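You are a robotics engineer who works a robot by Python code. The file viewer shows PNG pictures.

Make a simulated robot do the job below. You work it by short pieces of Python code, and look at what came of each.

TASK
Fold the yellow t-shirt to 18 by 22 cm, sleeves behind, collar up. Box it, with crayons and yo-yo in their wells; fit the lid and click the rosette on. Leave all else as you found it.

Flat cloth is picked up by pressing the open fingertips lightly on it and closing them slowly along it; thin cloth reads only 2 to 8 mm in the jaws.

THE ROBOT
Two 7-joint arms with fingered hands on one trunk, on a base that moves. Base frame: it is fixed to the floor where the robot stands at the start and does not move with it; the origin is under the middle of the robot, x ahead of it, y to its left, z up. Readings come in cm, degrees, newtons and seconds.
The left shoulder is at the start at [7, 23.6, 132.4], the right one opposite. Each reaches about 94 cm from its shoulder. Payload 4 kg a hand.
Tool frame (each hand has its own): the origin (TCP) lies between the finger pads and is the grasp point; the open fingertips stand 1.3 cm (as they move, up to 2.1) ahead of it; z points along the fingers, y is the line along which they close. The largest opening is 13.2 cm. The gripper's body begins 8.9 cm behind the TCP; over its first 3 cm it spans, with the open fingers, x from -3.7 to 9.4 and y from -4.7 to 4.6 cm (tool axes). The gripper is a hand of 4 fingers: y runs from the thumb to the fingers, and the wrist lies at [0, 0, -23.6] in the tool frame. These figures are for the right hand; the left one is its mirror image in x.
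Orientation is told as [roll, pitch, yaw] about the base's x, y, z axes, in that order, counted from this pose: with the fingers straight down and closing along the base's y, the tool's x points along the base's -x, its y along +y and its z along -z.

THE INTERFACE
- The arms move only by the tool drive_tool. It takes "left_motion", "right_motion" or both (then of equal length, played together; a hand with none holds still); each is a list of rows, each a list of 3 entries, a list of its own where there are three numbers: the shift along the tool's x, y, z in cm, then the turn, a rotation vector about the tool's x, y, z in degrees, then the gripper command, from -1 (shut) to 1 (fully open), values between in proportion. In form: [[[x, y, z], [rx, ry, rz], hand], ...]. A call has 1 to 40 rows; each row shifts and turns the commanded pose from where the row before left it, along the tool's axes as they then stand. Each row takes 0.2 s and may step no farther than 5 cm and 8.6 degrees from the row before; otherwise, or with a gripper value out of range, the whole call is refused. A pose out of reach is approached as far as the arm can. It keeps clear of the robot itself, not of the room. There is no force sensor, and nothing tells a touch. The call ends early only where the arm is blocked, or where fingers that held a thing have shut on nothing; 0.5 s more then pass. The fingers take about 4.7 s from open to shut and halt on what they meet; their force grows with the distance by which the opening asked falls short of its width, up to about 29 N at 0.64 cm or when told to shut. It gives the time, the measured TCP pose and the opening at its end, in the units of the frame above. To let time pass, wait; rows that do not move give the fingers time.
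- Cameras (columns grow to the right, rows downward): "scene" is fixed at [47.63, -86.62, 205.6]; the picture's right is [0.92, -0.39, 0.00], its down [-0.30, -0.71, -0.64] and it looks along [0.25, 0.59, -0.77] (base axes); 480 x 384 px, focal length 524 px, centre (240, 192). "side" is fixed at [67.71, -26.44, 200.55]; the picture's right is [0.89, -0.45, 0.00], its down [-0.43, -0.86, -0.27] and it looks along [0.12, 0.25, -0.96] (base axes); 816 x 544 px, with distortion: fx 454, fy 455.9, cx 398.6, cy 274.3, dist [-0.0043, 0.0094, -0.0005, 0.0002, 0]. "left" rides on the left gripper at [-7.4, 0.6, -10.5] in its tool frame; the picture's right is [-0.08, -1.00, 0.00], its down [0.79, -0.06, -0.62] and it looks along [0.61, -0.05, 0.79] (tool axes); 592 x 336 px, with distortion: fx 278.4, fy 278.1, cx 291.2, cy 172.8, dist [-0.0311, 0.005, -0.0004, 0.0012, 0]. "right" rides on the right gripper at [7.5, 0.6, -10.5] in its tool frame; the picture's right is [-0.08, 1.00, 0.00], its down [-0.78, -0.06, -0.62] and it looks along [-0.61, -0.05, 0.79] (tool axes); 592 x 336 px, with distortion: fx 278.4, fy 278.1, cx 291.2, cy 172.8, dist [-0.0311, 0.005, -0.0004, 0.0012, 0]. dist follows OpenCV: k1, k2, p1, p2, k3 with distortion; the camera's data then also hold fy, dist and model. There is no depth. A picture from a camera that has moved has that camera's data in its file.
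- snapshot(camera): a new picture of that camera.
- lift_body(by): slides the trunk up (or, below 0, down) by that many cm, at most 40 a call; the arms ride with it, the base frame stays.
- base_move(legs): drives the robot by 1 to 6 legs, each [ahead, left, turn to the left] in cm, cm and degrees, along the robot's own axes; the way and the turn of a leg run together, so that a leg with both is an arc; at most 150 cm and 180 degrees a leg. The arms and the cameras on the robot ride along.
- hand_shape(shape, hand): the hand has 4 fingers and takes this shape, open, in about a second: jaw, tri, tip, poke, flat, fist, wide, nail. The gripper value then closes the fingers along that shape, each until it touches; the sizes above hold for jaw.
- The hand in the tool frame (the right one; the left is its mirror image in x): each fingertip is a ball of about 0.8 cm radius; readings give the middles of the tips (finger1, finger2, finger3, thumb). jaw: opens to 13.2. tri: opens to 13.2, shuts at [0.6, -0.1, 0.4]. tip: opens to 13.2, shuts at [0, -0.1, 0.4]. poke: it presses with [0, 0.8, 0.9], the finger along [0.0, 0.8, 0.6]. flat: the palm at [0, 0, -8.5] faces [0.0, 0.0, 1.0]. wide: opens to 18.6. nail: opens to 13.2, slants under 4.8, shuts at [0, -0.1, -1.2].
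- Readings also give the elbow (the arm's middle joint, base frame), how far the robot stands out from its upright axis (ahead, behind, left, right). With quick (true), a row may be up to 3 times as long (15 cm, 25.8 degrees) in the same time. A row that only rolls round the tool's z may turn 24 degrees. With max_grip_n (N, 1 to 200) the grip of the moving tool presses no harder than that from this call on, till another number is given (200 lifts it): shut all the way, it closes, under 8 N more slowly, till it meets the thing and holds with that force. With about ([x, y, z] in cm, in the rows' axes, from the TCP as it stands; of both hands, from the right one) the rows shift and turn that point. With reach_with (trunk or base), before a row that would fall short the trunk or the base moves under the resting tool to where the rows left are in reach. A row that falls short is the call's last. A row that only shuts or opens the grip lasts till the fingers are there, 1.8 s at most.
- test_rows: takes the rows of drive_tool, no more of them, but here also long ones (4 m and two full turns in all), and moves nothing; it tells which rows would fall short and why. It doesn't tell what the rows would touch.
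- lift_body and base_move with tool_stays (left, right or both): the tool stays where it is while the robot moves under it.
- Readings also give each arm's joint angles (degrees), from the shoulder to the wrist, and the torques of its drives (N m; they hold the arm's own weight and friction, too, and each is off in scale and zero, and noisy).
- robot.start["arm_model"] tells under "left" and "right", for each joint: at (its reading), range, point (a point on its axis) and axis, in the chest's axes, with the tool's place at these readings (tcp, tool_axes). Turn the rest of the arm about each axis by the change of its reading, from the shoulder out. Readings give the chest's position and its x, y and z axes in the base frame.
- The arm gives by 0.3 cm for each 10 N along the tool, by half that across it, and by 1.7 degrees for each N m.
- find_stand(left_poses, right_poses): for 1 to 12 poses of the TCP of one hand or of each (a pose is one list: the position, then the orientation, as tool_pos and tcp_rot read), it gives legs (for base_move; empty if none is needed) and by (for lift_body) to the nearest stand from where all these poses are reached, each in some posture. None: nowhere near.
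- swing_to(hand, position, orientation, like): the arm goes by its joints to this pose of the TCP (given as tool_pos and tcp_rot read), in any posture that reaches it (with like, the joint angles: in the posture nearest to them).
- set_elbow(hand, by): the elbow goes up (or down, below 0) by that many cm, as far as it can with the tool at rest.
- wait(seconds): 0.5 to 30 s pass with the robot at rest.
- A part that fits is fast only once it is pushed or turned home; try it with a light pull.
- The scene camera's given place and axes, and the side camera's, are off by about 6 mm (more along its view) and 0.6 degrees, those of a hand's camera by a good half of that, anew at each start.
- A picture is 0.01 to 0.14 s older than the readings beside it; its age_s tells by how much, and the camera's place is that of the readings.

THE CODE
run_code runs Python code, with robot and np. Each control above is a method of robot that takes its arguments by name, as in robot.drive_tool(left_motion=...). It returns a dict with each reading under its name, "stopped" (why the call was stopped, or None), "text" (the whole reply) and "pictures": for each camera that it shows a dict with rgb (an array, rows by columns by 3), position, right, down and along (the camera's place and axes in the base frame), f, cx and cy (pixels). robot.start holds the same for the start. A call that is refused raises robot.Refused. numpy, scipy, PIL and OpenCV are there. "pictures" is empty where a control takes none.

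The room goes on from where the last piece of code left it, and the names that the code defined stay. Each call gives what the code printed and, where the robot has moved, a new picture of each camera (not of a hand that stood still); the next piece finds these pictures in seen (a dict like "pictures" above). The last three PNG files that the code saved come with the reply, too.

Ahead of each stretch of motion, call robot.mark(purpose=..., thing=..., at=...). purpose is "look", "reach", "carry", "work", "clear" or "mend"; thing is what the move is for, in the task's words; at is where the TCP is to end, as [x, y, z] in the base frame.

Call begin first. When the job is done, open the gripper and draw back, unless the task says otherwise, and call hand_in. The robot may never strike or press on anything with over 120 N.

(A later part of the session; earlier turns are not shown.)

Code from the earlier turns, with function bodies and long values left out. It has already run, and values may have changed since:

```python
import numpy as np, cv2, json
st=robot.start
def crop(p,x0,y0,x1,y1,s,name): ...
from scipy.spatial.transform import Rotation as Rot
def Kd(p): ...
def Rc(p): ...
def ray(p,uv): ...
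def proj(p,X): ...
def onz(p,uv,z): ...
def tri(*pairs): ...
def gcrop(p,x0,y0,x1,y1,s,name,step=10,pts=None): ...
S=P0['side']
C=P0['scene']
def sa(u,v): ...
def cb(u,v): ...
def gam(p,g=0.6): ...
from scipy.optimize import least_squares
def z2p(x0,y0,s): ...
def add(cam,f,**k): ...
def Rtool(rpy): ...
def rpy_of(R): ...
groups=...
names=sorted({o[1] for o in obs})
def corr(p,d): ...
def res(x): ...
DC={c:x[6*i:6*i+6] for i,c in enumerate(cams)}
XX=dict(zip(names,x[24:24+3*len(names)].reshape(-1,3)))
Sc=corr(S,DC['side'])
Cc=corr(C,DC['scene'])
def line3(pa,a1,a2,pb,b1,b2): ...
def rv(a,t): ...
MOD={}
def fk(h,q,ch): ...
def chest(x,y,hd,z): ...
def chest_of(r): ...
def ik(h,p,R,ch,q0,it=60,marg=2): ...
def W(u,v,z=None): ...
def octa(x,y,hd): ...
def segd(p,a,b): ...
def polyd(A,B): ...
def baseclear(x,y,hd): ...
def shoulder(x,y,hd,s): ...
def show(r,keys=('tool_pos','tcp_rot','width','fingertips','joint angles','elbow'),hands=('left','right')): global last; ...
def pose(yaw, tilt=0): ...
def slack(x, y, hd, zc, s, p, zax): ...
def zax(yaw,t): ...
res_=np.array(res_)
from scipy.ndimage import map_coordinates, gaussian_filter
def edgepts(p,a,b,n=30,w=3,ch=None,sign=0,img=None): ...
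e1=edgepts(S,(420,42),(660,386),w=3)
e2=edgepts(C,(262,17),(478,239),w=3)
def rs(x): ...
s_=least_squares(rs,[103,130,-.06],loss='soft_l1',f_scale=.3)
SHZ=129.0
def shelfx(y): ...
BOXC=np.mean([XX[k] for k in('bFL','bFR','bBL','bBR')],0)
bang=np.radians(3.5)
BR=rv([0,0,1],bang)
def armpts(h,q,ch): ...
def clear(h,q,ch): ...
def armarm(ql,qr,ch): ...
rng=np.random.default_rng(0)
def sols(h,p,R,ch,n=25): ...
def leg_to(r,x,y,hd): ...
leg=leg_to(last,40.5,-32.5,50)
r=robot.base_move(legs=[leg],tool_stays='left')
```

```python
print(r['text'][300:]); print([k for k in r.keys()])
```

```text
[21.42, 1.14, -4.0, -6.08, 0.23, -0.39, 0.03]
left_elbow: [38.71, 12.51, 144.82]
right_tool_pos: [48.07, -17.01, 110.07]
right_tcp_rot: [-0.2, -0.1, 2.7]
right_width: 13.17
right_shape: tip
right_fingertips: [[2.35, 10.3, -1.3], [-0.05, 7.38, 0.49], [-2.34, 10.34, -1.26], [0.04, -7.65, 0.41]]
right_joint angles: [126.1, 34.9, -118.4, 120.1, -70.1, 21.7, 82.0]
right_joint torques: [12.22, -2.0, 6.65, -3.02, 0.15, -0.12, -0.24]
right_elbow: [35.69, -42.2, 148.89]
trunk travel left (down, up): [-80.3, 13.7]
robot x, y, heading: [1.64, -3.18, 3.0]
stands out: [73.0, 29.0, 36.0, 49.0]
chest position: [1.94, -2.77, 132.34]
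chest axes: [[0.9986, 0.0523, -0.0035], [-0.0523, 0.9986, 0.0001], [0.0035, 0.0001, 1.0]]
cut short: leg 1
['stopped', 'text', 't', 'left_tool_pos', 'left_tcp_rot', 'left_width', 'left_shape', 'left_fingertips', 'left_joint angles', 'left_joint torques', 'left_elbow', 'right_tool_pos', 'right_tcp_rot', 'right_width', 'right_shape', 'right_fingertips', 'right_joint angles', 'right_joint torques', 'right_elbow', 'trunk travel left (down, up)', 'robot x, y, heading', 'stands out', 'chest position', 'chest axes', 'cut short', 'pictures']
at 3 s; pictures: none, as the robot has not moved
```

```python
def best(h,p,R,ch,marg=4,seeds=None):
    o=None
    for j3 in(-140,-115,-90):
      for j7 in ((-90,) if h=='left' else (90,)):
        q,e=ik(h,np.array(p,float),R,ch,[110,10,j3,70,-60,15,j7],marg=marg,it=40)
        if o is None or e<o[1]-.05:o=(q,e)
        if e<.05: return o
    return o
D=np.array([-3,-11,0.])
keys=[('left',W(13.5,-21,91.3),pose(20,10)),('left',W(13.5,-17,101)+D,pose(10,10)),('left',W(13.5,3,92)+D,pose(5,10)),
('right',W(40.5,-14,91.3),pose(-3,25)),('right',W(40.5,-12,96)+D,pose(-3,25)),('right',W(40.5,-4,92)+D,pose(-3,25)),
('left',W(13.5,21,91.3)+D,pose(-15,15)),('right',W(40.5,14,91.3)+D,pose(0,28))]
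for x,y,hd in[(40.5,-32.5,50),(40.5,-32.5,45),(40.5,-32.5,40),(38,-30,45),(35,-26,45),(31,-21,40),(31,-21,45),(28,-16,40)]:
    ch=chest(x,y,hd,117)
    o=[best(h,p,R,ch) for h,p,R in keys]
    print((x,y,hd),round(baseclear(x,y,hd),1),[round(e,1) for q,e in o],[armarm(o[i][0],o[i+3][0],ch) for i in range(3)],[clear('right',o[i][0],ch)[0] for i in(3,4,5,7)])
```

```text
(40.5, -32.5, 50) 3.8 [np.float64(0.0), np.float64(0.0), np.float64(0.0), np.float64(0.0), np.float64(0.0), np.float64(0.0), np.float64(0.0), np.float64(2.2)] [np.float64(7.3), np.float64(6.2), np.float64(9.0)] [np.float64(4.1), np.float64(2.8), np.float64(4.5), np.float64(10.3)]
(40.5, -32.5, 45) 3.3 [np.float64(0.0), np.float64(0.0), np.float64(0.0), np.float64(0.0), np.float64(0.0), np.float64(0.0), np.float64(0.0), np.float64(3.5)] [np.float64(6.1), np.float64(6.1), np.float64(9.0)] [np.float64(5.1), np.float64(3.3), np.float64(5.4), np.float64(10.8)]
(40.5, -32.5, 40) 2.5 [np.float64(0.0), np.float64(0.0), np.float64(0.0), np.float64(0.0), np.float64(0.0), np.float64(0.0), np.float64(0.0), np.float64(5.4)] [np.float64(4.6), np.float64(6.0), np.float64(9.0)] [np.float64(6.2), np.float64(3.6), np.float64(6.3), np.float64(11.8)]
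(38, -30, 45) 3.3 [np.float64(0.0), np.float64(0.0), np.float64(0.0), np.float64(0.0), np.float64(0.0), np.float64(0.0), np.float64(0.0), np.float64(3.2)] [np.float64(5.4), np.float64(6.2), np.float64(9.0)] [np.float64(5.4), np.float64(3.3), np.float64(5.7), np.float64(10.9)]
(35, -26, 45) 2.6 [np.float64(2.0), np.float64(2.9), np.float64(0.0), np.float64(0.0), np.float64(0.0), np.float64(0.0), np.float64(0.0), np.float64(2.1)] [np.float64(6.2), np.float64(7.7), np.float64(9.0)] [np.float64(5.5), np.float64(3.0), np.float64(5.8), np.float64(10.5)]
(31, -21, 40) 2.6 [np.float64(3.8), np.float64(5.5), np.float64(0.0), np.float64(0.0), np.float64(0.0), np.float64(0.0), np.float64(0.0), np.float64(2.8)] [np.float64(5.6), np.float64(9.2), np.float64(9.0)] [np.float64(6.4), np.float64(3.4), np.float64(6.5), np.float64(11.0)]
(31, -21, 45) 1.9 [np.float64(6.0), np.float64(7.3), np.float64(0.6), np.float64(0.0), np.float64(0.0), np.float64(0.0), np.float64(0.0), np.float64(1.3)] [np.float64(10.4), np.float64(10.9), np.float64(9.5)] [np.float64(5.7), np.float64(2.8), np.float64(6.0), np.float64(10.1)]
(28, -16, 40) 1.8 [np.float64(7.4), np.float64(8.9), np.float64(1.3), np.float64(0.0), np.float64(0.0), np.float64(0.0), np.float64(0.0), np.float64(1.8)] [np.float64(9.6), np.float64(11.3), np.float64(10.2)] [np.float64(6.4), np.float64(3.2), np.float64(6.3), np.float64(10.5)]
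at 3 s; pictures: none, as the robot has not moved
```

```python
from scipy.interpolate import PchipInterpolator, CubicSpline
CMD={};GR={'left':1.0,'right':1.0}
def meas(h,r=None):
    r=r or last; return np.array(r[h+'_tool_pos'],float),Rtool(r[h+'_tcp_rot'])
def sync(hs=('left','right')):
    for h in hs: CMD[h]=meas(h)
def g_of(w): return float(np.clip(w/13.2*2-1,-1,1))
def torows(h,ps,Rs,gs):
    p,R=CMD[h];rows=[]
    for p2,R2,g in zip(ps,Rs,gs):
        rows.append([[round(float(a),4) for a in R.T@(p2-p)],[round(float(a),4) for a in np.degrees(Rot.from_matrix(R.T@R2).as_rotvec())],round(float(g),4)]);p,R=p2,R2
    return rows
def path(h,wps,n,ease=True,ts=None):
    # wps: list of (pos,R or None,width or None); smooth curve from the commanded pose
    p0,Ra=CMD[h];P=[p0];V=[np.zeros(3)];Gs=[GR[h]];Rl=Ra
    for w in wps:
        P.append(np.array(w[0],float))
        if len(w)>1 and w[1] is not None:
            v=Rot.from_matrix(w[1]@Ra.T).as_rotvec(); a=np.linalg.norm(v)
            if a>1e-6:
                v2=v*(1-2*np.pi/a)
                if np.linalg.norm(v2-V[-1])<np.linalg.norm(v-V[-1]): v=v2
            V.append(v)
        else: V.append(V[-1])
        Gs.append(g_of(w[2]) if len(w)>2 and w[2] is not None else Gs[-1])
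    P=np.array(P);V=np.array(V)
    if ts is None:
        d=np.maximum(np.linalg.norm(np.diff(P,axis=0),axis=1),np.degrees(np.linalg.norm(np.diff(V,axis=0),axis=1))*.5)+.05
        ts=np.r_[0,np.cumsum(d)]/d.sum()
    else: ts=np.r_[0,ts]
    t=np.arange(1,n+1)/n
    if ease: t=.5*t+.5*(3*t*t-2*t**3)
    f=lambda Y:PchipInterpolator(ts,Y)(t)
    return f(P),[Rot.from_rotvec(v).as_matrix()@Ra for v in f(V)],f(np.array(Gs))
def check(tr,verbose=True,ch=None):
    ch=ch or chest_of(last);Q={}
    for h in('left','right'):
        q=np.array(last[h+'_joint angles'],float);qs=[];es=[]
        if h in tr:
            for p,R in zip(tr[h][0],tr[h][1]):
                q,e=ik(h,p,R,ch,q,marg=2.5);qs.append(q);es.append(e)
            c=np.array([clear(h,q,ch) for q in qs])
            rows=torows(h,*tr[h])
            print(h,'err',round(max(es),2),'shelf,box',c[:,:2].min(0),'ymax',c[:,2].max(),'qend',qs[-1].round(0),'step',round(max(np.linalg.norm(a[0]) for a in rows),1),round(max(np.linalg.norm(a[1]) for a in rows),1))
        else: qs=[q]*len(list(tr.values())[0][0])
        Q[h]=qs
    print('arm-arm',min(armarm(a,b,ch) for a,b in zip(Q['left'],Q['right'])))
def test(tr):
    print(robot.test_rows(**{h+'_motion':torows(h,*tr[h]) for h in tr})['text'])
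def go(tr,quiet=False,**kw):
    r=robot.drive_tool(**{h+'_motion':torows(h,*tr[h]) for h in tr},**kw)
    for h in tr: CMD[h]=(np.array(tr[h][0][-1]),tr[h][1][-1]);GR[h]=float(tr[h][2][-1])
    global last; last=r
    if not quiet: show(r,hands=list(tr))
    ex=[k for k in r if k not in BASEKEYS]
    if ex: print({k:r[k] for k in ex})
    for h in tr: print(h,'meas-cmd',meas(h)[0]-CMD[h][0],np.degrees(Rot.from_matrix(meas(h)[1]@CMD[h][1].T).as_rotvec()))
    return r
BASEKEYS=set(st.keys())
sync()
tr={'left':path('left',[([58,25.5,115],None)],5)};check(tr);test(tr)
```

```text
left err 0.11 shelf,box [31.  43.7] ymax 32.1 qend [137. -20. 144.  93.  54.  41. -67.] step 3.3 0.0
arm-arm 20.4
left hand would fall short: row 3, 4, 5 (row 3: the arm would meet the robot's body; short by 2.8 cm and 0.0 degrees; another posture of the arm reaches the last pose; with reach_with the robot looks for a place from which the rows are in reach)
left fingertips at the last pose, as now bent (base frame): [[60.2, 35.7, 116.2], [57.9, 32.9, 114.5], [55.6, 35.7, 116.2], [57.9, 17.9, 114.7]]
at 3 s; pictures: scene, side
```

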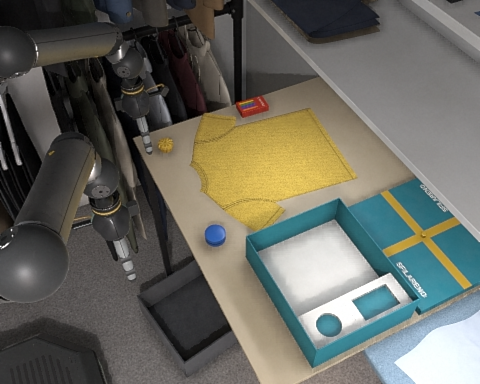

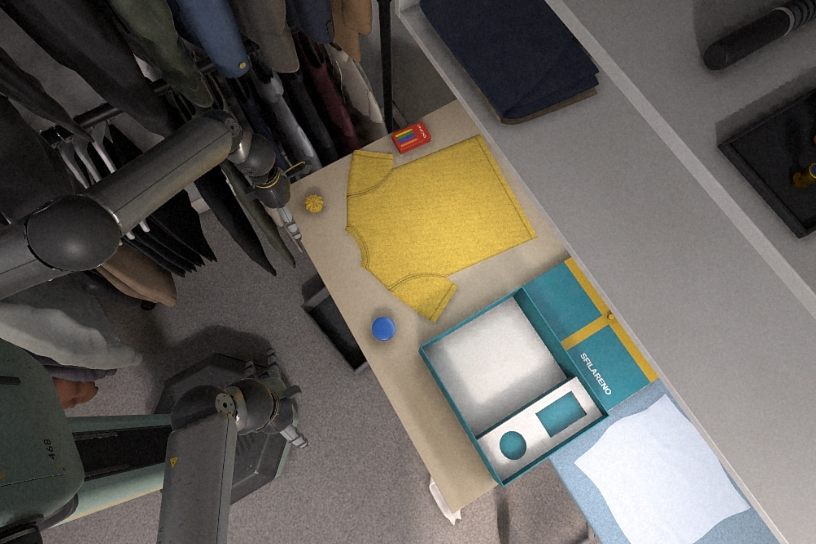

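```python
for p,t in[([72,26,112],25),([70,27,110],20),([66,27,110],5)]:
    tr={'left':path('left',[(p,pose(3,t))],5)};check(tr);test(tr)
```

```text
left err 0.18 shelf,box [24.1 43.1] ymax 31.8 qend [128. -20. 144.  85.  41.  16. -65.] step 3.1 6.2
arm-arm 20.3
left hand would fall short: row 3, 4, 5 (row 3: the arm would meet the robot's body; short by 0.5 cm and 1.0 degrees; another posture of the arm reaches the last pose; with reach_with the robot looks for a place from which the rows are in reach)
left fingertips at the last pose, as now bent (base frame): [[72.9, 36.3, 114.1], [71.7, 33.4, 111.6], [68.8, 36.1, 112.2], [72.5, 18.4, 111.7]]
left err 0.01 shelf,box [25.5 43.2] ymax 32.0 qend [125. -20. 142.  85.  45.  18. -65.] step 2.4 5.0
arm-arm 20.3
every row is in reach
left fingertips at the last pose, as now bent (base frame): [[71.1, 37.3, 111.9], [69.7, 34.4, 109.6], [66.8, 37.1, 110.4], [70.4, 19.4, 109.7]]
left err 0.03 shelf,box [26.7 43.3] ymax 33.4 qend [122. -18. 137.  76.  59.  33. -56.] step 1.9 1.4
arm-arm 20.7
every row is in reach
left fingertips at the last pose, as now bent (base frame): [[67.6, 37.3, 111.4], [65.6, 34.4, 109.5], [63.0, 37.1, 111.0], [66.3, 19.4, 109.7]]
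at 3 s; pictures: scene, side
```

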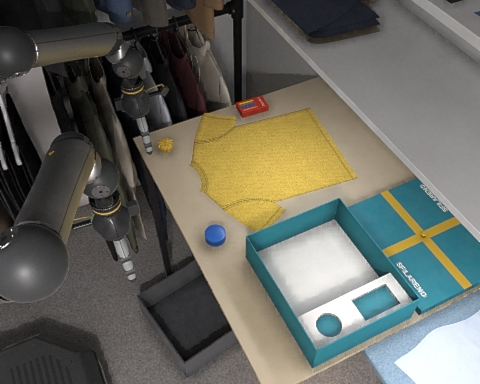

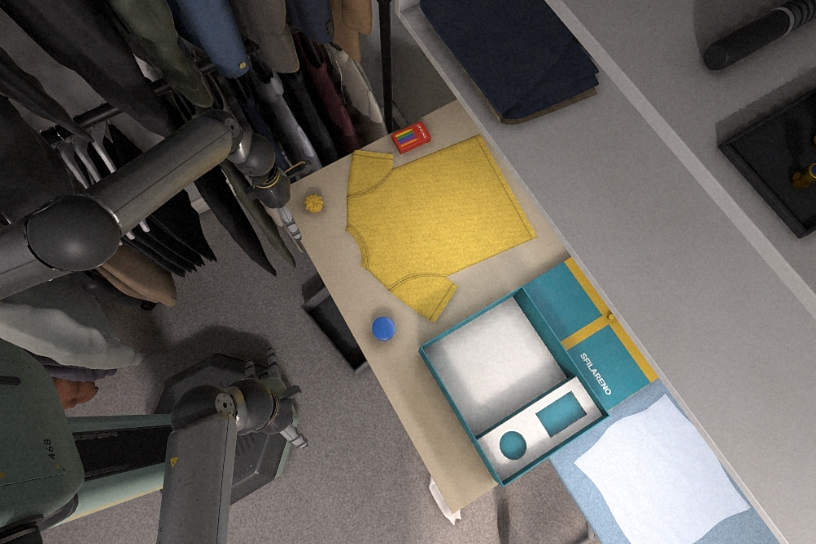

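```python
robot.mark(purpose='reach',thing='yellow t-shirt',at=[87,-8,91])
tr={'left':path('left',[([70,27,110],pose(3,20),8.0)],6)};r=go(tr)
r=robot.base_move(legs=[leg_to(last,4,-30,3)]);show(r);sync();print({k:r[k] for k in r if k not in BASEKEYS})
ch=chest_of(last)
tp=ch[0]*[1,1,0]+ch[1]@[58,12,0]+[0,0,110];tR=pose(-25,10)
q,e=best('left',tp,tR,ch);print(tp,q,e,fk('left',q,ch)[2][3],armarm(q,last['right_joint angles'],ch))
```

```text
t 5.5 stopped None base [1.63, -3.18, 3.0] chest [1.99, -2.81, 132.33]
left tool_pos=[69.86, 26.97, 109.98] tcp_rot=[0.1, -20.1, 3.1] width=8.1 fingertips=[[-2.33, 10.13, -1.1], [0.0, 4.85, 0.48], [2.3, 10.06, -1.11], [0.03, -4.99, 0.47]] joint angles=[128.3, -19.0, 146.2, 87.4, 40.3, 19.0, -68.2] elbow=[35.49, 12.9, 151.0]
{"left joints allow a turn about the tool's z of": [0.0, -240.0]}
left meas-cmd [-0.14 -0.03 -0.02] [ 0.1  -0.09  0.13]
t 7.9 stopped None base [3.92, -29.18, 3.4] chest [4.37, -29.31, 132.33]
left tool_pos=[72.29, 0.52, 110.07] tcp_rot=[0.2, -20.1, 3.0] width=8.1 fingertips=[[-2.33, 10.13, -1.1], [0.0, 4.85, 0.48], [2.3, 10.06, -1.11], [0.03, -4.99, 0.47]] joint angles=[128.3, -19.0, 146.2, 87.2, 40.3, 19.1, -68.2] elbow=[37.88, -13.4, 151.01]
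right tool_pos=[50.51, -43.52, 109.98] tcp_rot=[-0.1, 0.0, 2.7] width=13.17 fingertips=[[2.35, 10.3, -1.3], [-0.05, 7.38, 0.49], [-2.34, 10.34, -1.26], [0.04, -7.65, 0.41]] joint angles=[126.1, 34.9, -118.5, 120.0, -70.1, 21.7, 81.9] elbow=[38.1, -68.48, 148.89]
{}
[ 61.66 -14.31 109.8 ] [ 129.29   19.85 -134.74  100.12  -47.53   23.61 -129.2 ] 0.024338749535196262 [ 36.33   5.68 151.87] 22.2
at 8 s; pictures: scene, right, left, side
```

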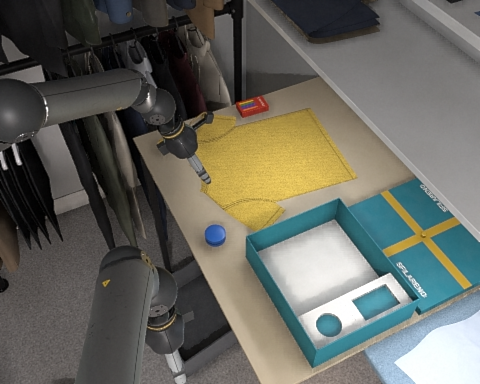

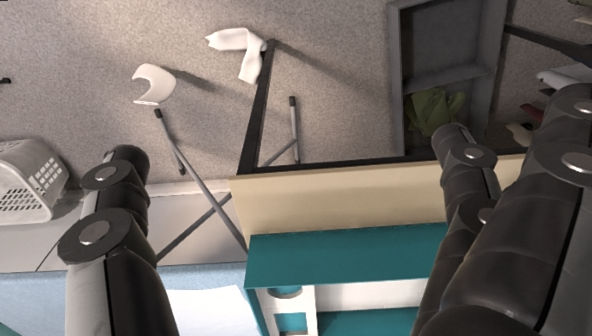

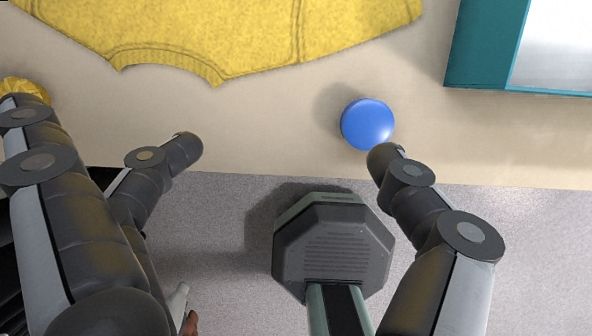

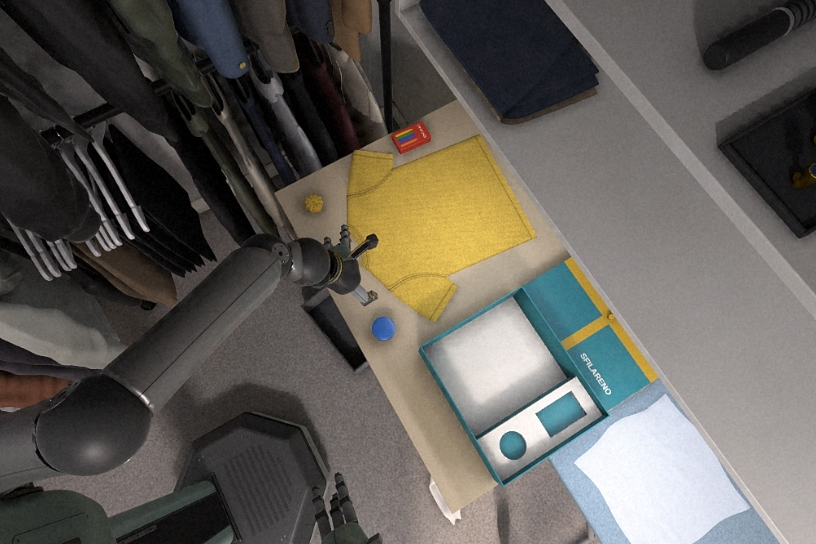

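```python
import copy
VIEWS={'L1':copy.deepcopy(seen['left']),'R1':copy.deepcopy(seen['right'])}
robot.mark(purpose='reach',thing='yellow t-shirt',at=[float(a) for a in tp])
try:
    r=robot.swing_to(hand='left',position=[float(a) for a in tp],orientation=[float(a) for a in rpy_of(tR)],like=[float(a) for a in q]);show(r);sync();print({k:r[k] for k in r if k not in BASEKEYS})
except robot.Refused as e: print('refused',e)
```

```text
refused it found no way there; nothing moved
at 8 s; pictures: scene, side
```

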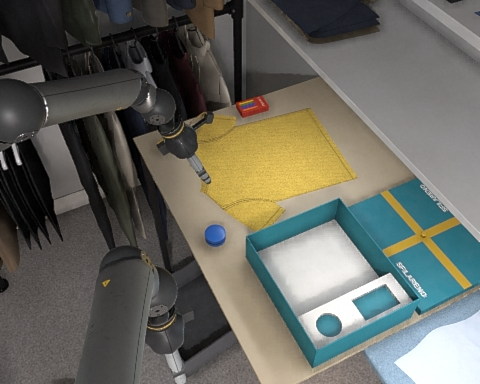

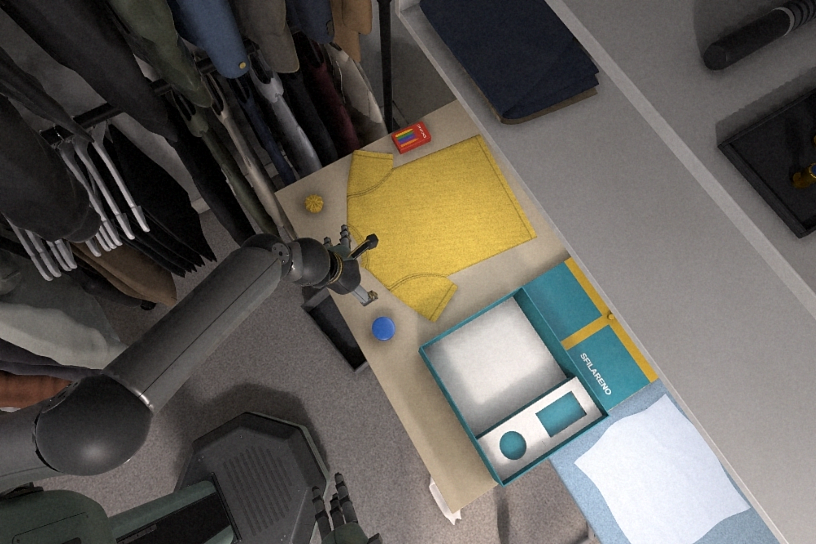

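```python
from scipy.optimize import minimize
ch=chest_of(last);qa=np.array(last['left_joint angles'],float)
def seg(q1,q2,n=9):
    o=[fk('left',q1+(q2-q1)*t,ch) for t in np.linspace(0,1,n)]
    T=np.array([a[0] for a in o]);dev=max(segd(t,T[0],T[-1]+1e-6) for t in T);sink=min(T[0,2],T[-1,2])-T[:,2].min()
    E=np.array([a[2][3] for a in o]);Wr=np.array([a[2][5] for a in o])
    return dev,sink,T,E,Wr
def cost(x,verbose=False):
    qm,qb=x[:7],x[7:];c=0
    for q1,q2 in((qa,qm),(qm,qb)):
        dev,sink,T,E,Wr=seg(q1,q2)
        c+=np.linalg.norm(np.diff(T,axis=0),axis=1).sum()+.05*np.abs(q2-q1).sum()
        c+=5*max(0,dev-16.5)**2+5*max(0,sink-2.5)**2+(np.maximum(T[:,0]-82,0)**2).sum()+(np.maximum(T[:,1]-14,0)**2).sum()+(np.maximum(109-T[:,2],0)**2).sum()+(np.maximum(-20-T[:,1],0)**2).sum()
        if verbose: print(round(dev,1),round(sink,1));print(np.c_[T,E].round(0))
    p,R,P,A=fk('left',qb,ch)
    c+=.15*np.linalg.norm(p-tp)**2+.02*np.degrees(Rot.from_matrix(R@tR.T).magnitude())**2
    return c
lim=MOD['left']['lim'];bd=[(a+5,b-5) for a,b in lim]*2;bd[1]=(-12,140);bd[9]=(-142,-100)
bs=None
for qm in([70,0,0,50,0,-70,-90],[90,0,0,20,0,-70,-90],[70,0,-20,60,0,-80,-90]):
    s_=minimize(cost,np.r_[qm,q],bounds=bd,method='L-BFGS-B',options=dict(maxiter=35,eps=.05))
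    print(s_.fun,s_.x.round(0))
    if bs is None or s_.fun<bs.fun:bs=s_
cost(bs.x,True)
```

```text
519.0471870173827 [ 135.  -11.    9.    7.   53.  -49.  -90.  104.   38. -100.   84.  -78.  -10. -139.]
539.4509485677532 [ 133.  -11.   -1.    7.   55.  -57.  -90.  101.   43. -100.   88.  -71.    1. -139.]
516.1064900734058 [ 137.   -8.   15.    7.   54.  -52.  -90.  101.   37. -100.   85.  -75.  -14. -138.]
19.3 0.0
[[ 72.   0. 110.  38. -14. 151.]
 [ 80.  11. 126.  37. -12. 152.]
 [ 83.  17. 145.  37. -11. 154.]
 [ 82.  18. 162.  36. -10. 155.]
 [ 80.  15. 176.  35.  -9. 156.]
 [ 77.   9. 184.  34.  -9. 157.]
 [ 76.   3. 186.  33.  -9. 158.]
 [ 76.  -0. 184.  32.  -8. 159.]
 [ 76.   1. 179.  31.  -9. 160.]]
20.3 0.0
[[ 76.   1. 179.  31.  -9. 160.]
 [ 74.   8. 189.  33.  -6. 158.]
 [ 72.   9. 196.  35.  -3. 156.]
 [ 72.   3. 199.  37.  -0. 154.]
 [ 77.  -6. 193.  38.   2. 151.]
 [ 83. -14. 178.  39.   5. 148.]
 [ 87. -16. 156.  39.   8. 145.]
 [ 84. -11. 130.  39.  11. 141.]
 [ 72.  -1. 108.  38.  14. 138.]]
at 8 s; pictures: none, as the robot has not moved
```

```python
for pe,t in[([95,13,109],60),([96,13,110],65),([94,13,109],55)]:
    Re=pose(8,t)
    tr={'left':path('left',[(pe,Re,4.5)],10)};check(tr);test(tr)
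    q1=qa.copy()
    for p,R in zip(*tr['left'][:2]): q1,e=ik('left',p,R,ch,q1)
    for j3 in(-70,-100):
        q2,e=ik('left',np.array(pe,float),Re,ch,[95,25,j3,q1[3],-20,0,-150],marg=3)
        dev,sink,T,E,Wr=seg(q1,q2);print(q1.round(0),q2.round(0),round(e,2),round(dev,1),round(sink,1),T.min(0),T.max(0))
```

```text
left err 0.03 shelf,box [12.  24.7] ymax 16.3 qend [ 98.  -0. 144.  41.  17.  -6. -61.] step 3.2 5.0
arm-arm 22.5
every row is in reach
left fingertips at the last pose, as now bent (base frame): [[93.8, 23.2, 111.5], [94.8, 18.0, 108.7], [91.5, 22.9, 107.5], [96.0, 8.3, 108.8]]
[ 99.   0. 145.  41.  17.  -6. -61.] [  85.   30.  -96.   40.  -23.  -12. -169.] 0.02 64.2 0.0 [ 81.57   4.8  109.  ] [ 99.96  46.88 168.62]
[ 99.   0. 145.  41.  17.  -6. -61.] [  89.   29. -110.   41.  -20.   -8. -158.] 0.01 67.9 0.0 [ 80.75   1.34 109.  ] [100.22  46.86 173.71]
left err 0.03 shelf,box [11.7 24.7] ymax 16.2 qend [ 97.  -0. 144.  41.  14. -11. -60.] step 3.3 5.6
arm-arm 22.5
every row is in reach
left fingertips at the last pose, as now bent (base frame): [[94.6, 23.2, 112.5], [95.8, 18.0, 109.8], [92.7, 22.9, 108.3], [97.1, 8.3, 109.8]]
[ 97.  -0. 145.  41.  14. -11. -60.] [  84.   30.  -98.   41.  -16.  -13. -169.] 0.02 61.1 0.0 [ 83.16   5.87 110.  ] [100.3   45.27 166.32]
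[ 97.  -0. 145.  41.  14. -11. -60.] [  88.   29. -109.   41.  -14.  -10. -159.] 0.01 64.1 0.0 [ 82.73   2.92 110.  ] [100.59  45.12 170.62]
left err 0.03 shelf,box [11.7 24.7] ymax 16.3 qend [100.   0. 144.  42.  21.  -0. -62.] step 3.1 4.4
arm-arm 22.6
every row is in reach
left fingertips at the last pose, as now bent (base frame): [[93.0, 23.2, 111.5], [93.7, 18.0, 108.7], [90.4, 22.9, 107.7], [95.0, 8.3, 108.8]]
[100.   1. 145.  42.  21.  -0. -62.] [  86.   30.  -95.   39.  -30.  -10. -169.] 0.02 67.0 0.0 [ 79.83   3.44 109.  ] [ 99.49  48.23 171.8 ]
[100.   1. 145.  42.  21.  -0. -62.] [  91.   29. -110.   40.  -27.   -5. -157.] 0.02 71.5 0.0 [ 78.41  -0.91 109.  ] [ 99.66  48.4  177.46]
at 8 s; pictures: scene, side
```

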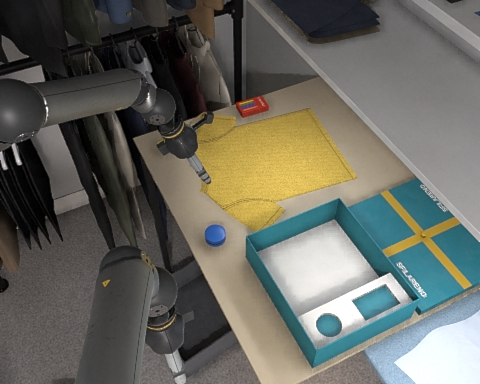

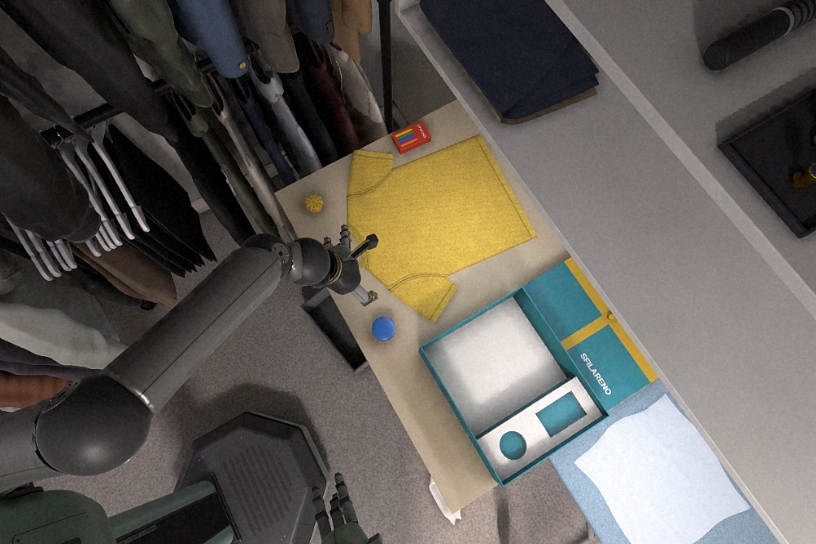

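```python
tp=np.array([92,13,108.]);tR=pose(10,50)
def cost(x,verbose=False):
    qm,qb=x[:7],x[7:];c=0
    for q1,q2 in((qa,qm),(qm,qb)):
        dev,sink,T,E,Wr=seg(q1,q2)
        c+=np.linalg.norm(np.diff(T,axis=0),axis=1).sum()+.05*np.abs(q2-q1).sum()
        dsh=np.hypot(np.maximum(101.5-T[:,0],0),np.maximum(130-T[:,2],0))
        c+=5*max(0,dev-15)**2+5*max(0,sink-2)**2+(np.maximum(15-dsh,0)**2).sum()+(np.maximum(T[:,1]-22,0)**2).sum()+(np.maximum(107-T[:,2],0)**2).sum()
        if verbose: print(round(dev,1),round(sink,1));print(np.c_[T,E].round(0))
    p,R,P,A=fk('left',qb,ch)
    c+=.1*np.linalg.norm(p-tp)**2+.005*np.degrees(Rot.from_matrix(R@tR.T).magnitude())**2
    return c
bd[9]=(-142,-85);bd[3]=(8,100);bd[10]=(12,100)
bs=None
for qm in([78,8,130,10,0,0,-68],[76,8,60,10,10,-10,-90]):
    s_=minimize(cost,np.r_[qm,[80,18,-90,15,-10,0,-160]],bounds=bd,method='L-BFGS-B',options=dict(maxiter=45,eps=.05))
    print(s_.fun,s_.x.round(0))
    if bs is None or s_.fun<bs.fun:bs=s_
cost(bs.x,True)
for qq in(bs.x[:7],bs.x[7:]):
    p,R,_,_=fk('left',qq,ch);print(p,rpy_of(R),R[:,2])
```

```text
68.95169484522495 [  74.    8.  139.    9.   -1.  -23.  -69.   74.    8.  -90.   12.   -1.  -29. -167.]
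69.15406979827576 [  73.    8.  139.    8.   -1.  -23.  -90.   75.    8.  -90.   12.   -2.  -29. -167.]
0.7 0.2
[[ 72.   0. 110.  38. -14. 151.]
 [ 78.   3. 109.  40. -11. 148.]
 [ 84.   5. 108.  42.  -9. 144.]
 [ 89.   7. 108.  43.  -7. 141.]
 [ 93.   9. 107.  44.  -5. 137.]
 [ 96.  11. 107.  44.  -3. 132.]
 [ 98.  12. 107.  44.  -1. 128.]
 [ 98.  12. 107.  43.   1. 124.]
 [ 98.  12. 107.  41.   3. 121.]]
0.2 0.0
[[ 98.  12. 107.  41.   3. 121.]
 [ 98.  12. 107.  41.   4. 122.]
 [ 98.  12. 107.  42.   4. 123.]
 [ 98.  12. 107.  42.   4. 125.]
 [ 98.  12. 107.  43.   2. 126.]
 [ 98.  12. 107.  43.   1. 126.]
 [ 98.  12. 107.  43.  -0. 125.]
 [ 98.  12. 107.  43.  -1. 124.]
 [ 97.  12. 107.  43.  -2. 123.]]
[ 97.94  11.81 107.03] [ 76.83 -68.4  -76.34] [ 1.    0.02 -0.08]
[ 97.38  11.94 106.89] [-18.19 -73.99  48.22] [ 0.84  0.47 -0.26]
at 8 s; pictures: none, as the robot has not moved
```

```python
def swing(h,q):
    p,R,_,_=fk(h,q,chest_of(last))
    r=robot.swing_to(hand=h,position=[float(a) for a in p],orientation=[float(a) for a in rpy_of(R)],like=[float(a) for a in q]);show(r,hands=[h]);sync();print({k:r[k] for k in r if k not in BASEKEYS})
    return r
q1=np.array([76,8,139,10,0,-23,-69.]);q2=np.array([76,9,-95,13,-2,-28,-155.])
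print(seg(qa,q1)[:2],seg(q1,q2)[:2],fk('left',q1,ch)[0],fk('left',q2,ch)[0])
robot.mark(purpose='reach',thing='yellow t-shirt',at=[98,12,109])
try:
    r=swing('left',q1)
    if np.abs(np.array(r['left_joint angles'])-q1).max()<25: r=swing('left',q2)
except robot.Refused as e: print('refused',e)
```

```text
(np.float64(1.5659443766206211), np.float64(1.0399645110788356)) (np.float64(2.3333319132620547), np.float64(0.0)) [ 98.46  12.94 109.31] [ 98.13  11.94 108.94]
t 10.6 stopped None base [3.92, -29.17, 3.4] chest [4.41, -29.0, 132.34]
left tool_pos=[98.74, 13.16, 109.17] tcp_rot=[78.2, -69.0, -76.5] width=8.1 fingertips=[[-2.33, 10.13, -1.1], [0.0, 4.85, 0.48], [2.3, 10.06, -1.11], [0.03, -4.99, 0.47]] joint angles=[79.5, 4.1, 135.6, 20.0, -1.4, -27.9, -65.5] elbow=[42.82, 1.29, 123.9]
{}
t 18.0 stopped None base [3.92, -29.17, 3.4] chest [4.42, -29.05, 132.32]
left tool_pos=[98.46, 12.4, 108.67] tcp_rot=[-44.2, -71.1, 73.5] width=8.1 fingertips=[[-2.33, 10.13, -1.1], [0.0, 4.85, 0.48], [2.3, 10.06, -1.11], [0.03, -4.99, 0.47]] joint angles=[77.1, 12.2, -98.1, 19.0, -3.6, -30.4, -151.3] elbow=[43.0, 0.92, 124.19]
{}
at 18 s; pictures: scene, left, side
```

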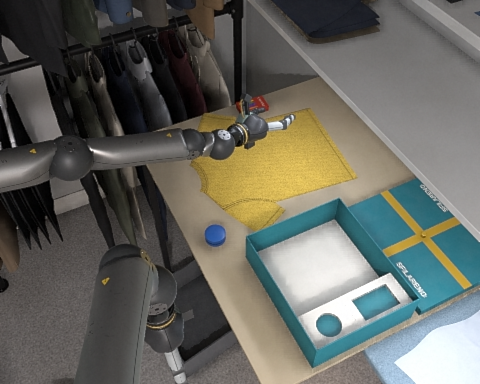

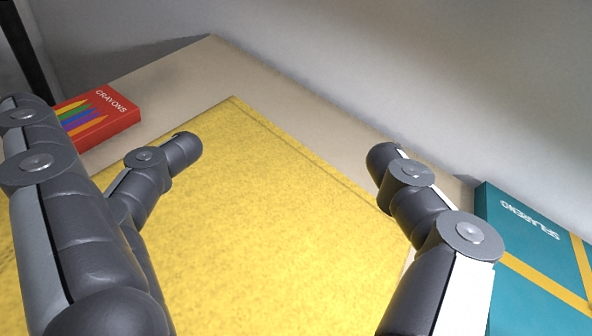

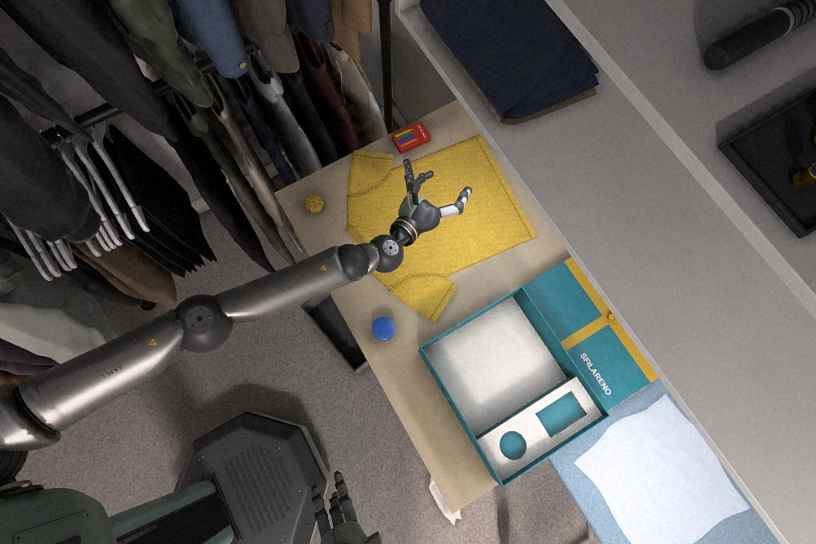

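```python
VIEWS['L2']=copy.deepcopy(seen['left'])
tr={'left':path('left',[([80,16,104],pose(15,15),4.5)],12)};check(tr);test(tr)
ch2=chest(40.5,-32.5,50,132.3)
q,e=best('left',[80,16,104],pose(15,15),ch2);print(q,e,armarm(q,last['right_joint angles'],ch2),clear('right',last['right_joint angles'],ch2))
```

```text
left err 0.03 shelf,box [13.8 20.8] ymax 20.2 qend [  95.   14. -143.   17.  -57.   44. -147.] step 2.0 6.8
arm-arm 36.5
every row is in reach
left fingertips at the last pose, as now bent (base frame): [[78.9, 26.1, 105.8], [78.6, 20.5, 103.6], [74.6, 24.9, 104.6], [81.1, 11.0, 103.7]]
[ 118.48    5.93 -133.45   87.39  -39.95   18.96 -129.47] 0.024944308958768983 14.7 (np.float64(13.6), np.float64(19.1), np.float64(-3.7))
at 18 s; pictures: scene, side
```

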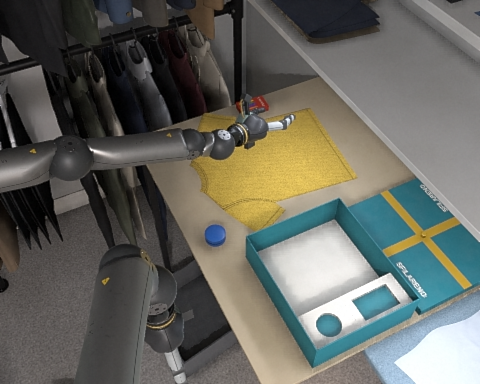

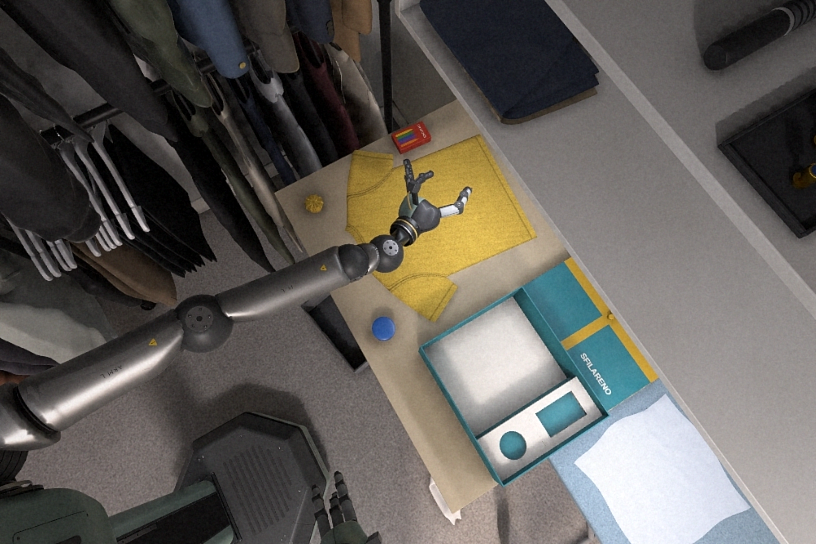

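```python
robot.mark(purpose='reach',thing='yellow t-shirt',at=[80,16,104])
r=go(tr)
VIEWS['L3']=copy.deepcopy(r['pictures'].get('left') or robot.snapshot(camera='left')['pictures']['left'])
r=robot.base_move(legs=[leg_to(last,40.2,-32.7,50)],tool_stays='left');show(r);sync();print({k:r[k] for k in r if k not in BASEKEYS})
print(baseclear(*r['robot x, y, heading']))
```

```text
t 21.1 stopped None base [3.92, -29.17, 3.4] chest [4.41, -29.02, 132.36]
left tool_pos=[79.96, 15.93, 104.11] tcp_rot=[0.1, -15.1, 15.2] width=4.59 fingertips=[[-2.29, 10.29, -1.3], [0.02, 3.03, 0.39], [2.33, 10.33, -1.31], [0.06, -3.24, 0.29]] joint angles=[95.8, 15.6, -135.3, 17.1, -62.4, 37.7, -152.8] elbow=[43.29, 3.8, 133.62]
{"left joints allow a turn about the tool's z of": [30.0, -320.0]}
left meas-cmd [-0.04 -0.07  0.11] [ 0.12 -0.07  0.23]
t 29.1 stopped None base [39.22, -32.63, 49.8] chest [39.6, -32.49, 132.35]
left tool_pos=[78.92, 15.82, 104.08] tcp_rot=[0.2, -15.2, 15.0] width=4.59 fingertips=[[-2.29, 10.29, -1.3], [0.02, 3.03, 0.39], [2.33, 10.33, -1.31], [0.06, -3.24, 0.29]] joint angles=[99.4, 16.0, -100.5, 82.9, -70.5, 1.2, -146.5] elbow=[42.91, 17.81, 137.41]
right tool_pos=[81.66, -8.82, 110.03] tcp_rot=[-0.2, -0.1, 49.1] width=13.17 fingertips=[[2.35, 10.3, -1.3], [-0.05, 7.38, 0.49], [-2.34, 10.34, -1.26], [0.04, -7.65, 0.41]] joint angles=[126.2, 34.9, -118.5, 120.1, -70.1, 21.7, 82.0] elbow=[91.41, -35.1, 148.89]
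{}
4.669160736822138
at 29 s; pictures: scene, right, left, side
```

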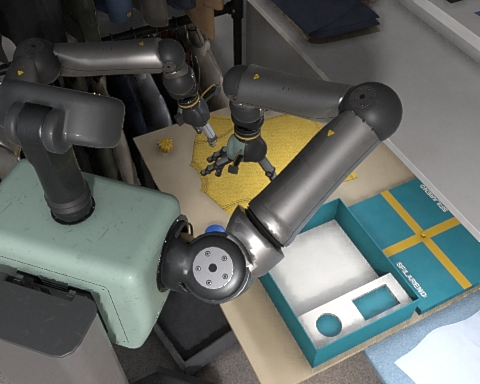

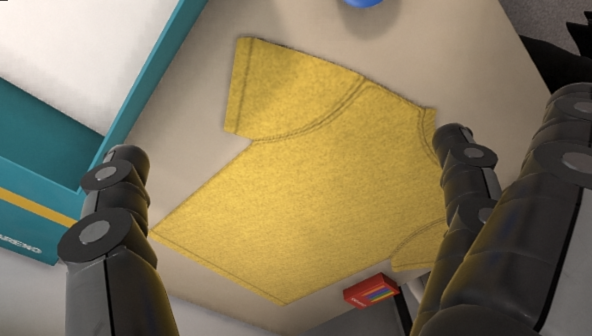

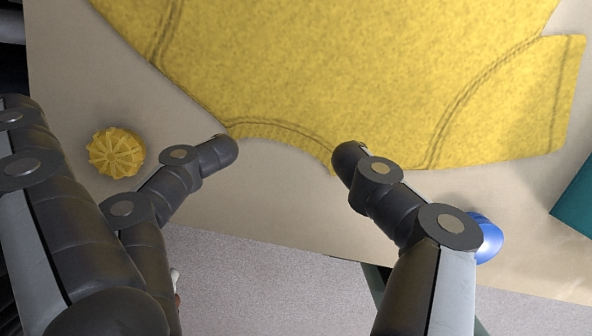

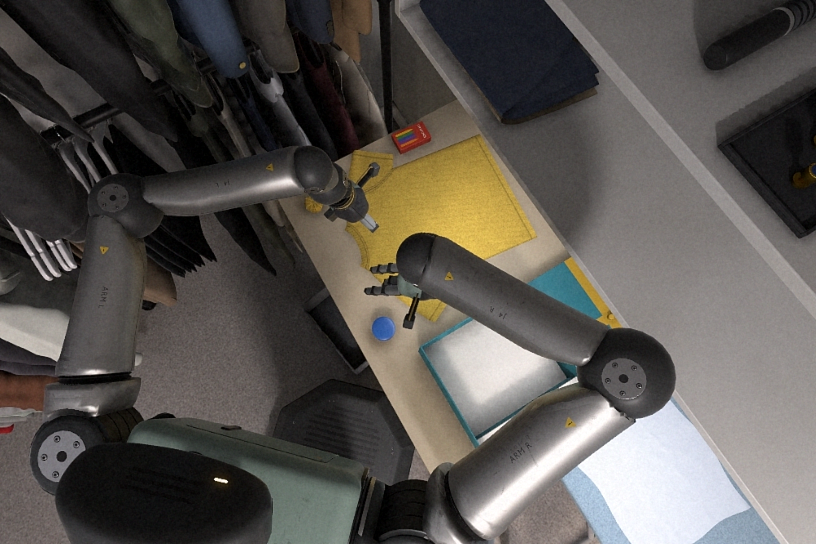

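```python
VIEWS['L4']=copy.deepcopy(seen['left']);VIEWS['R2']=copy.deepcopy(seen['right'])
def adj(cam,p):
    q=corr(p,DC[cam]);return q
SH=groups['zs']
for k,nm in(('R2','a.png'),('L4','b.png'),('L1','c.png')):
    p=VIEWS[k]; uv=proj(p,[XX[n] for n in names])
    print(k,{n:tuple(u.round(0)) for n,u in zip(names,uv) if 0<u[0]<592 and 0<u[1]<336})
    gcrop(p,0,0,592,336,2.5,nm,step=20,pts=uv[(np.abs(uv)<2000).all(1)])
```

```text
R2 {'bBL': (np.float64(87.0), np.float64(193.0)), 'cr1': (np.float64(404.0), np.float64(292.0)), 'cr2': (np.float64(364.0), np.float64(307.0)), 'cr3': (np.float64(348.0), np.float64(299.0)), 'cr4': (np.float64(388.0), np.float64(281.0)), 'fBL': (np.float64(126.0), np.float64(145.0)), 'hemL': (np.float64(287.0), np.float64(304.0)), 'hemR': (np.float64(153.0), np.float64(232.0)), 'neckL': (np.float64(474.0), np.float64(165.0)), 'neckR': (np.float64(441.0), np.float64(110.0)), 'pitL': (np.float64(394.0), np.float64(256.0)), 'pitR': (np.float64(258.0), np.float64(142.0)), 'rL': (np.float64(89.0), np.float64(219.0)), 'ros': (np.float64(535.0), np.float64(192.0)), 'shL': (np.float64(468.0), np.float64(212.0)), 'shR': (np.float64(370.0), np.float64(79.0)), 'slL_in': (np.float64(396.0), np.float64(270.0)), 'slL_out': (np.float64(455.0), np.float64(263.0)), 'slR_in': (np.float64(230.0), np.float64(130.0)), 'slR_out': (np.float64(244.0), np.float64(40.0))}
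L4 {'b0FL': (np.float64(560.0), np.float64(216.0)), 'neckL': (np.float64(241.0), np.float64(137.0)), 'neckR': (np.float64(342.0), np.float64(176.0)), 'pitR': (np.float64(558.0), np.float64(32.0)), 'ros': (np.float64(126.0), np.float64(148.0)), 'shL': (np.float64(160.0), np.float64(57.0)), 'shR': (np.float64(437.0), np.float64(169.0)), 'slR_out': (np.float64(573.0), np.float64(150.0)), 'tFL': (np.float64(43.0), np.float64(191.0)), 'yoyo': (np.float64(487.0), np.float64(246.0))}
L1 {'b0FL': (np.float64(449.0), np.float64(87.0)), 'bFL': (np.float64(514.0), np.float64(89.0)), 'neckL': (np.float64(120.0), np.float64(70.0)), 'neckR': (np.float64(219.0), np.float64(87.0)), 'ros': (np.float64(26.0), np.float64(99.0)), 'shL': (np.float64(35.0), np.float64(14.0)), 'shR': (np.float64(303.0), np.float64(62.0)), 'slR_out': (np.float64(428.0), np.float64(13.0)), 'yoyo': (np.float64(374.0), np.float64(126.0))}
at 29 s; pictures: a.png, b.png, c.png
```

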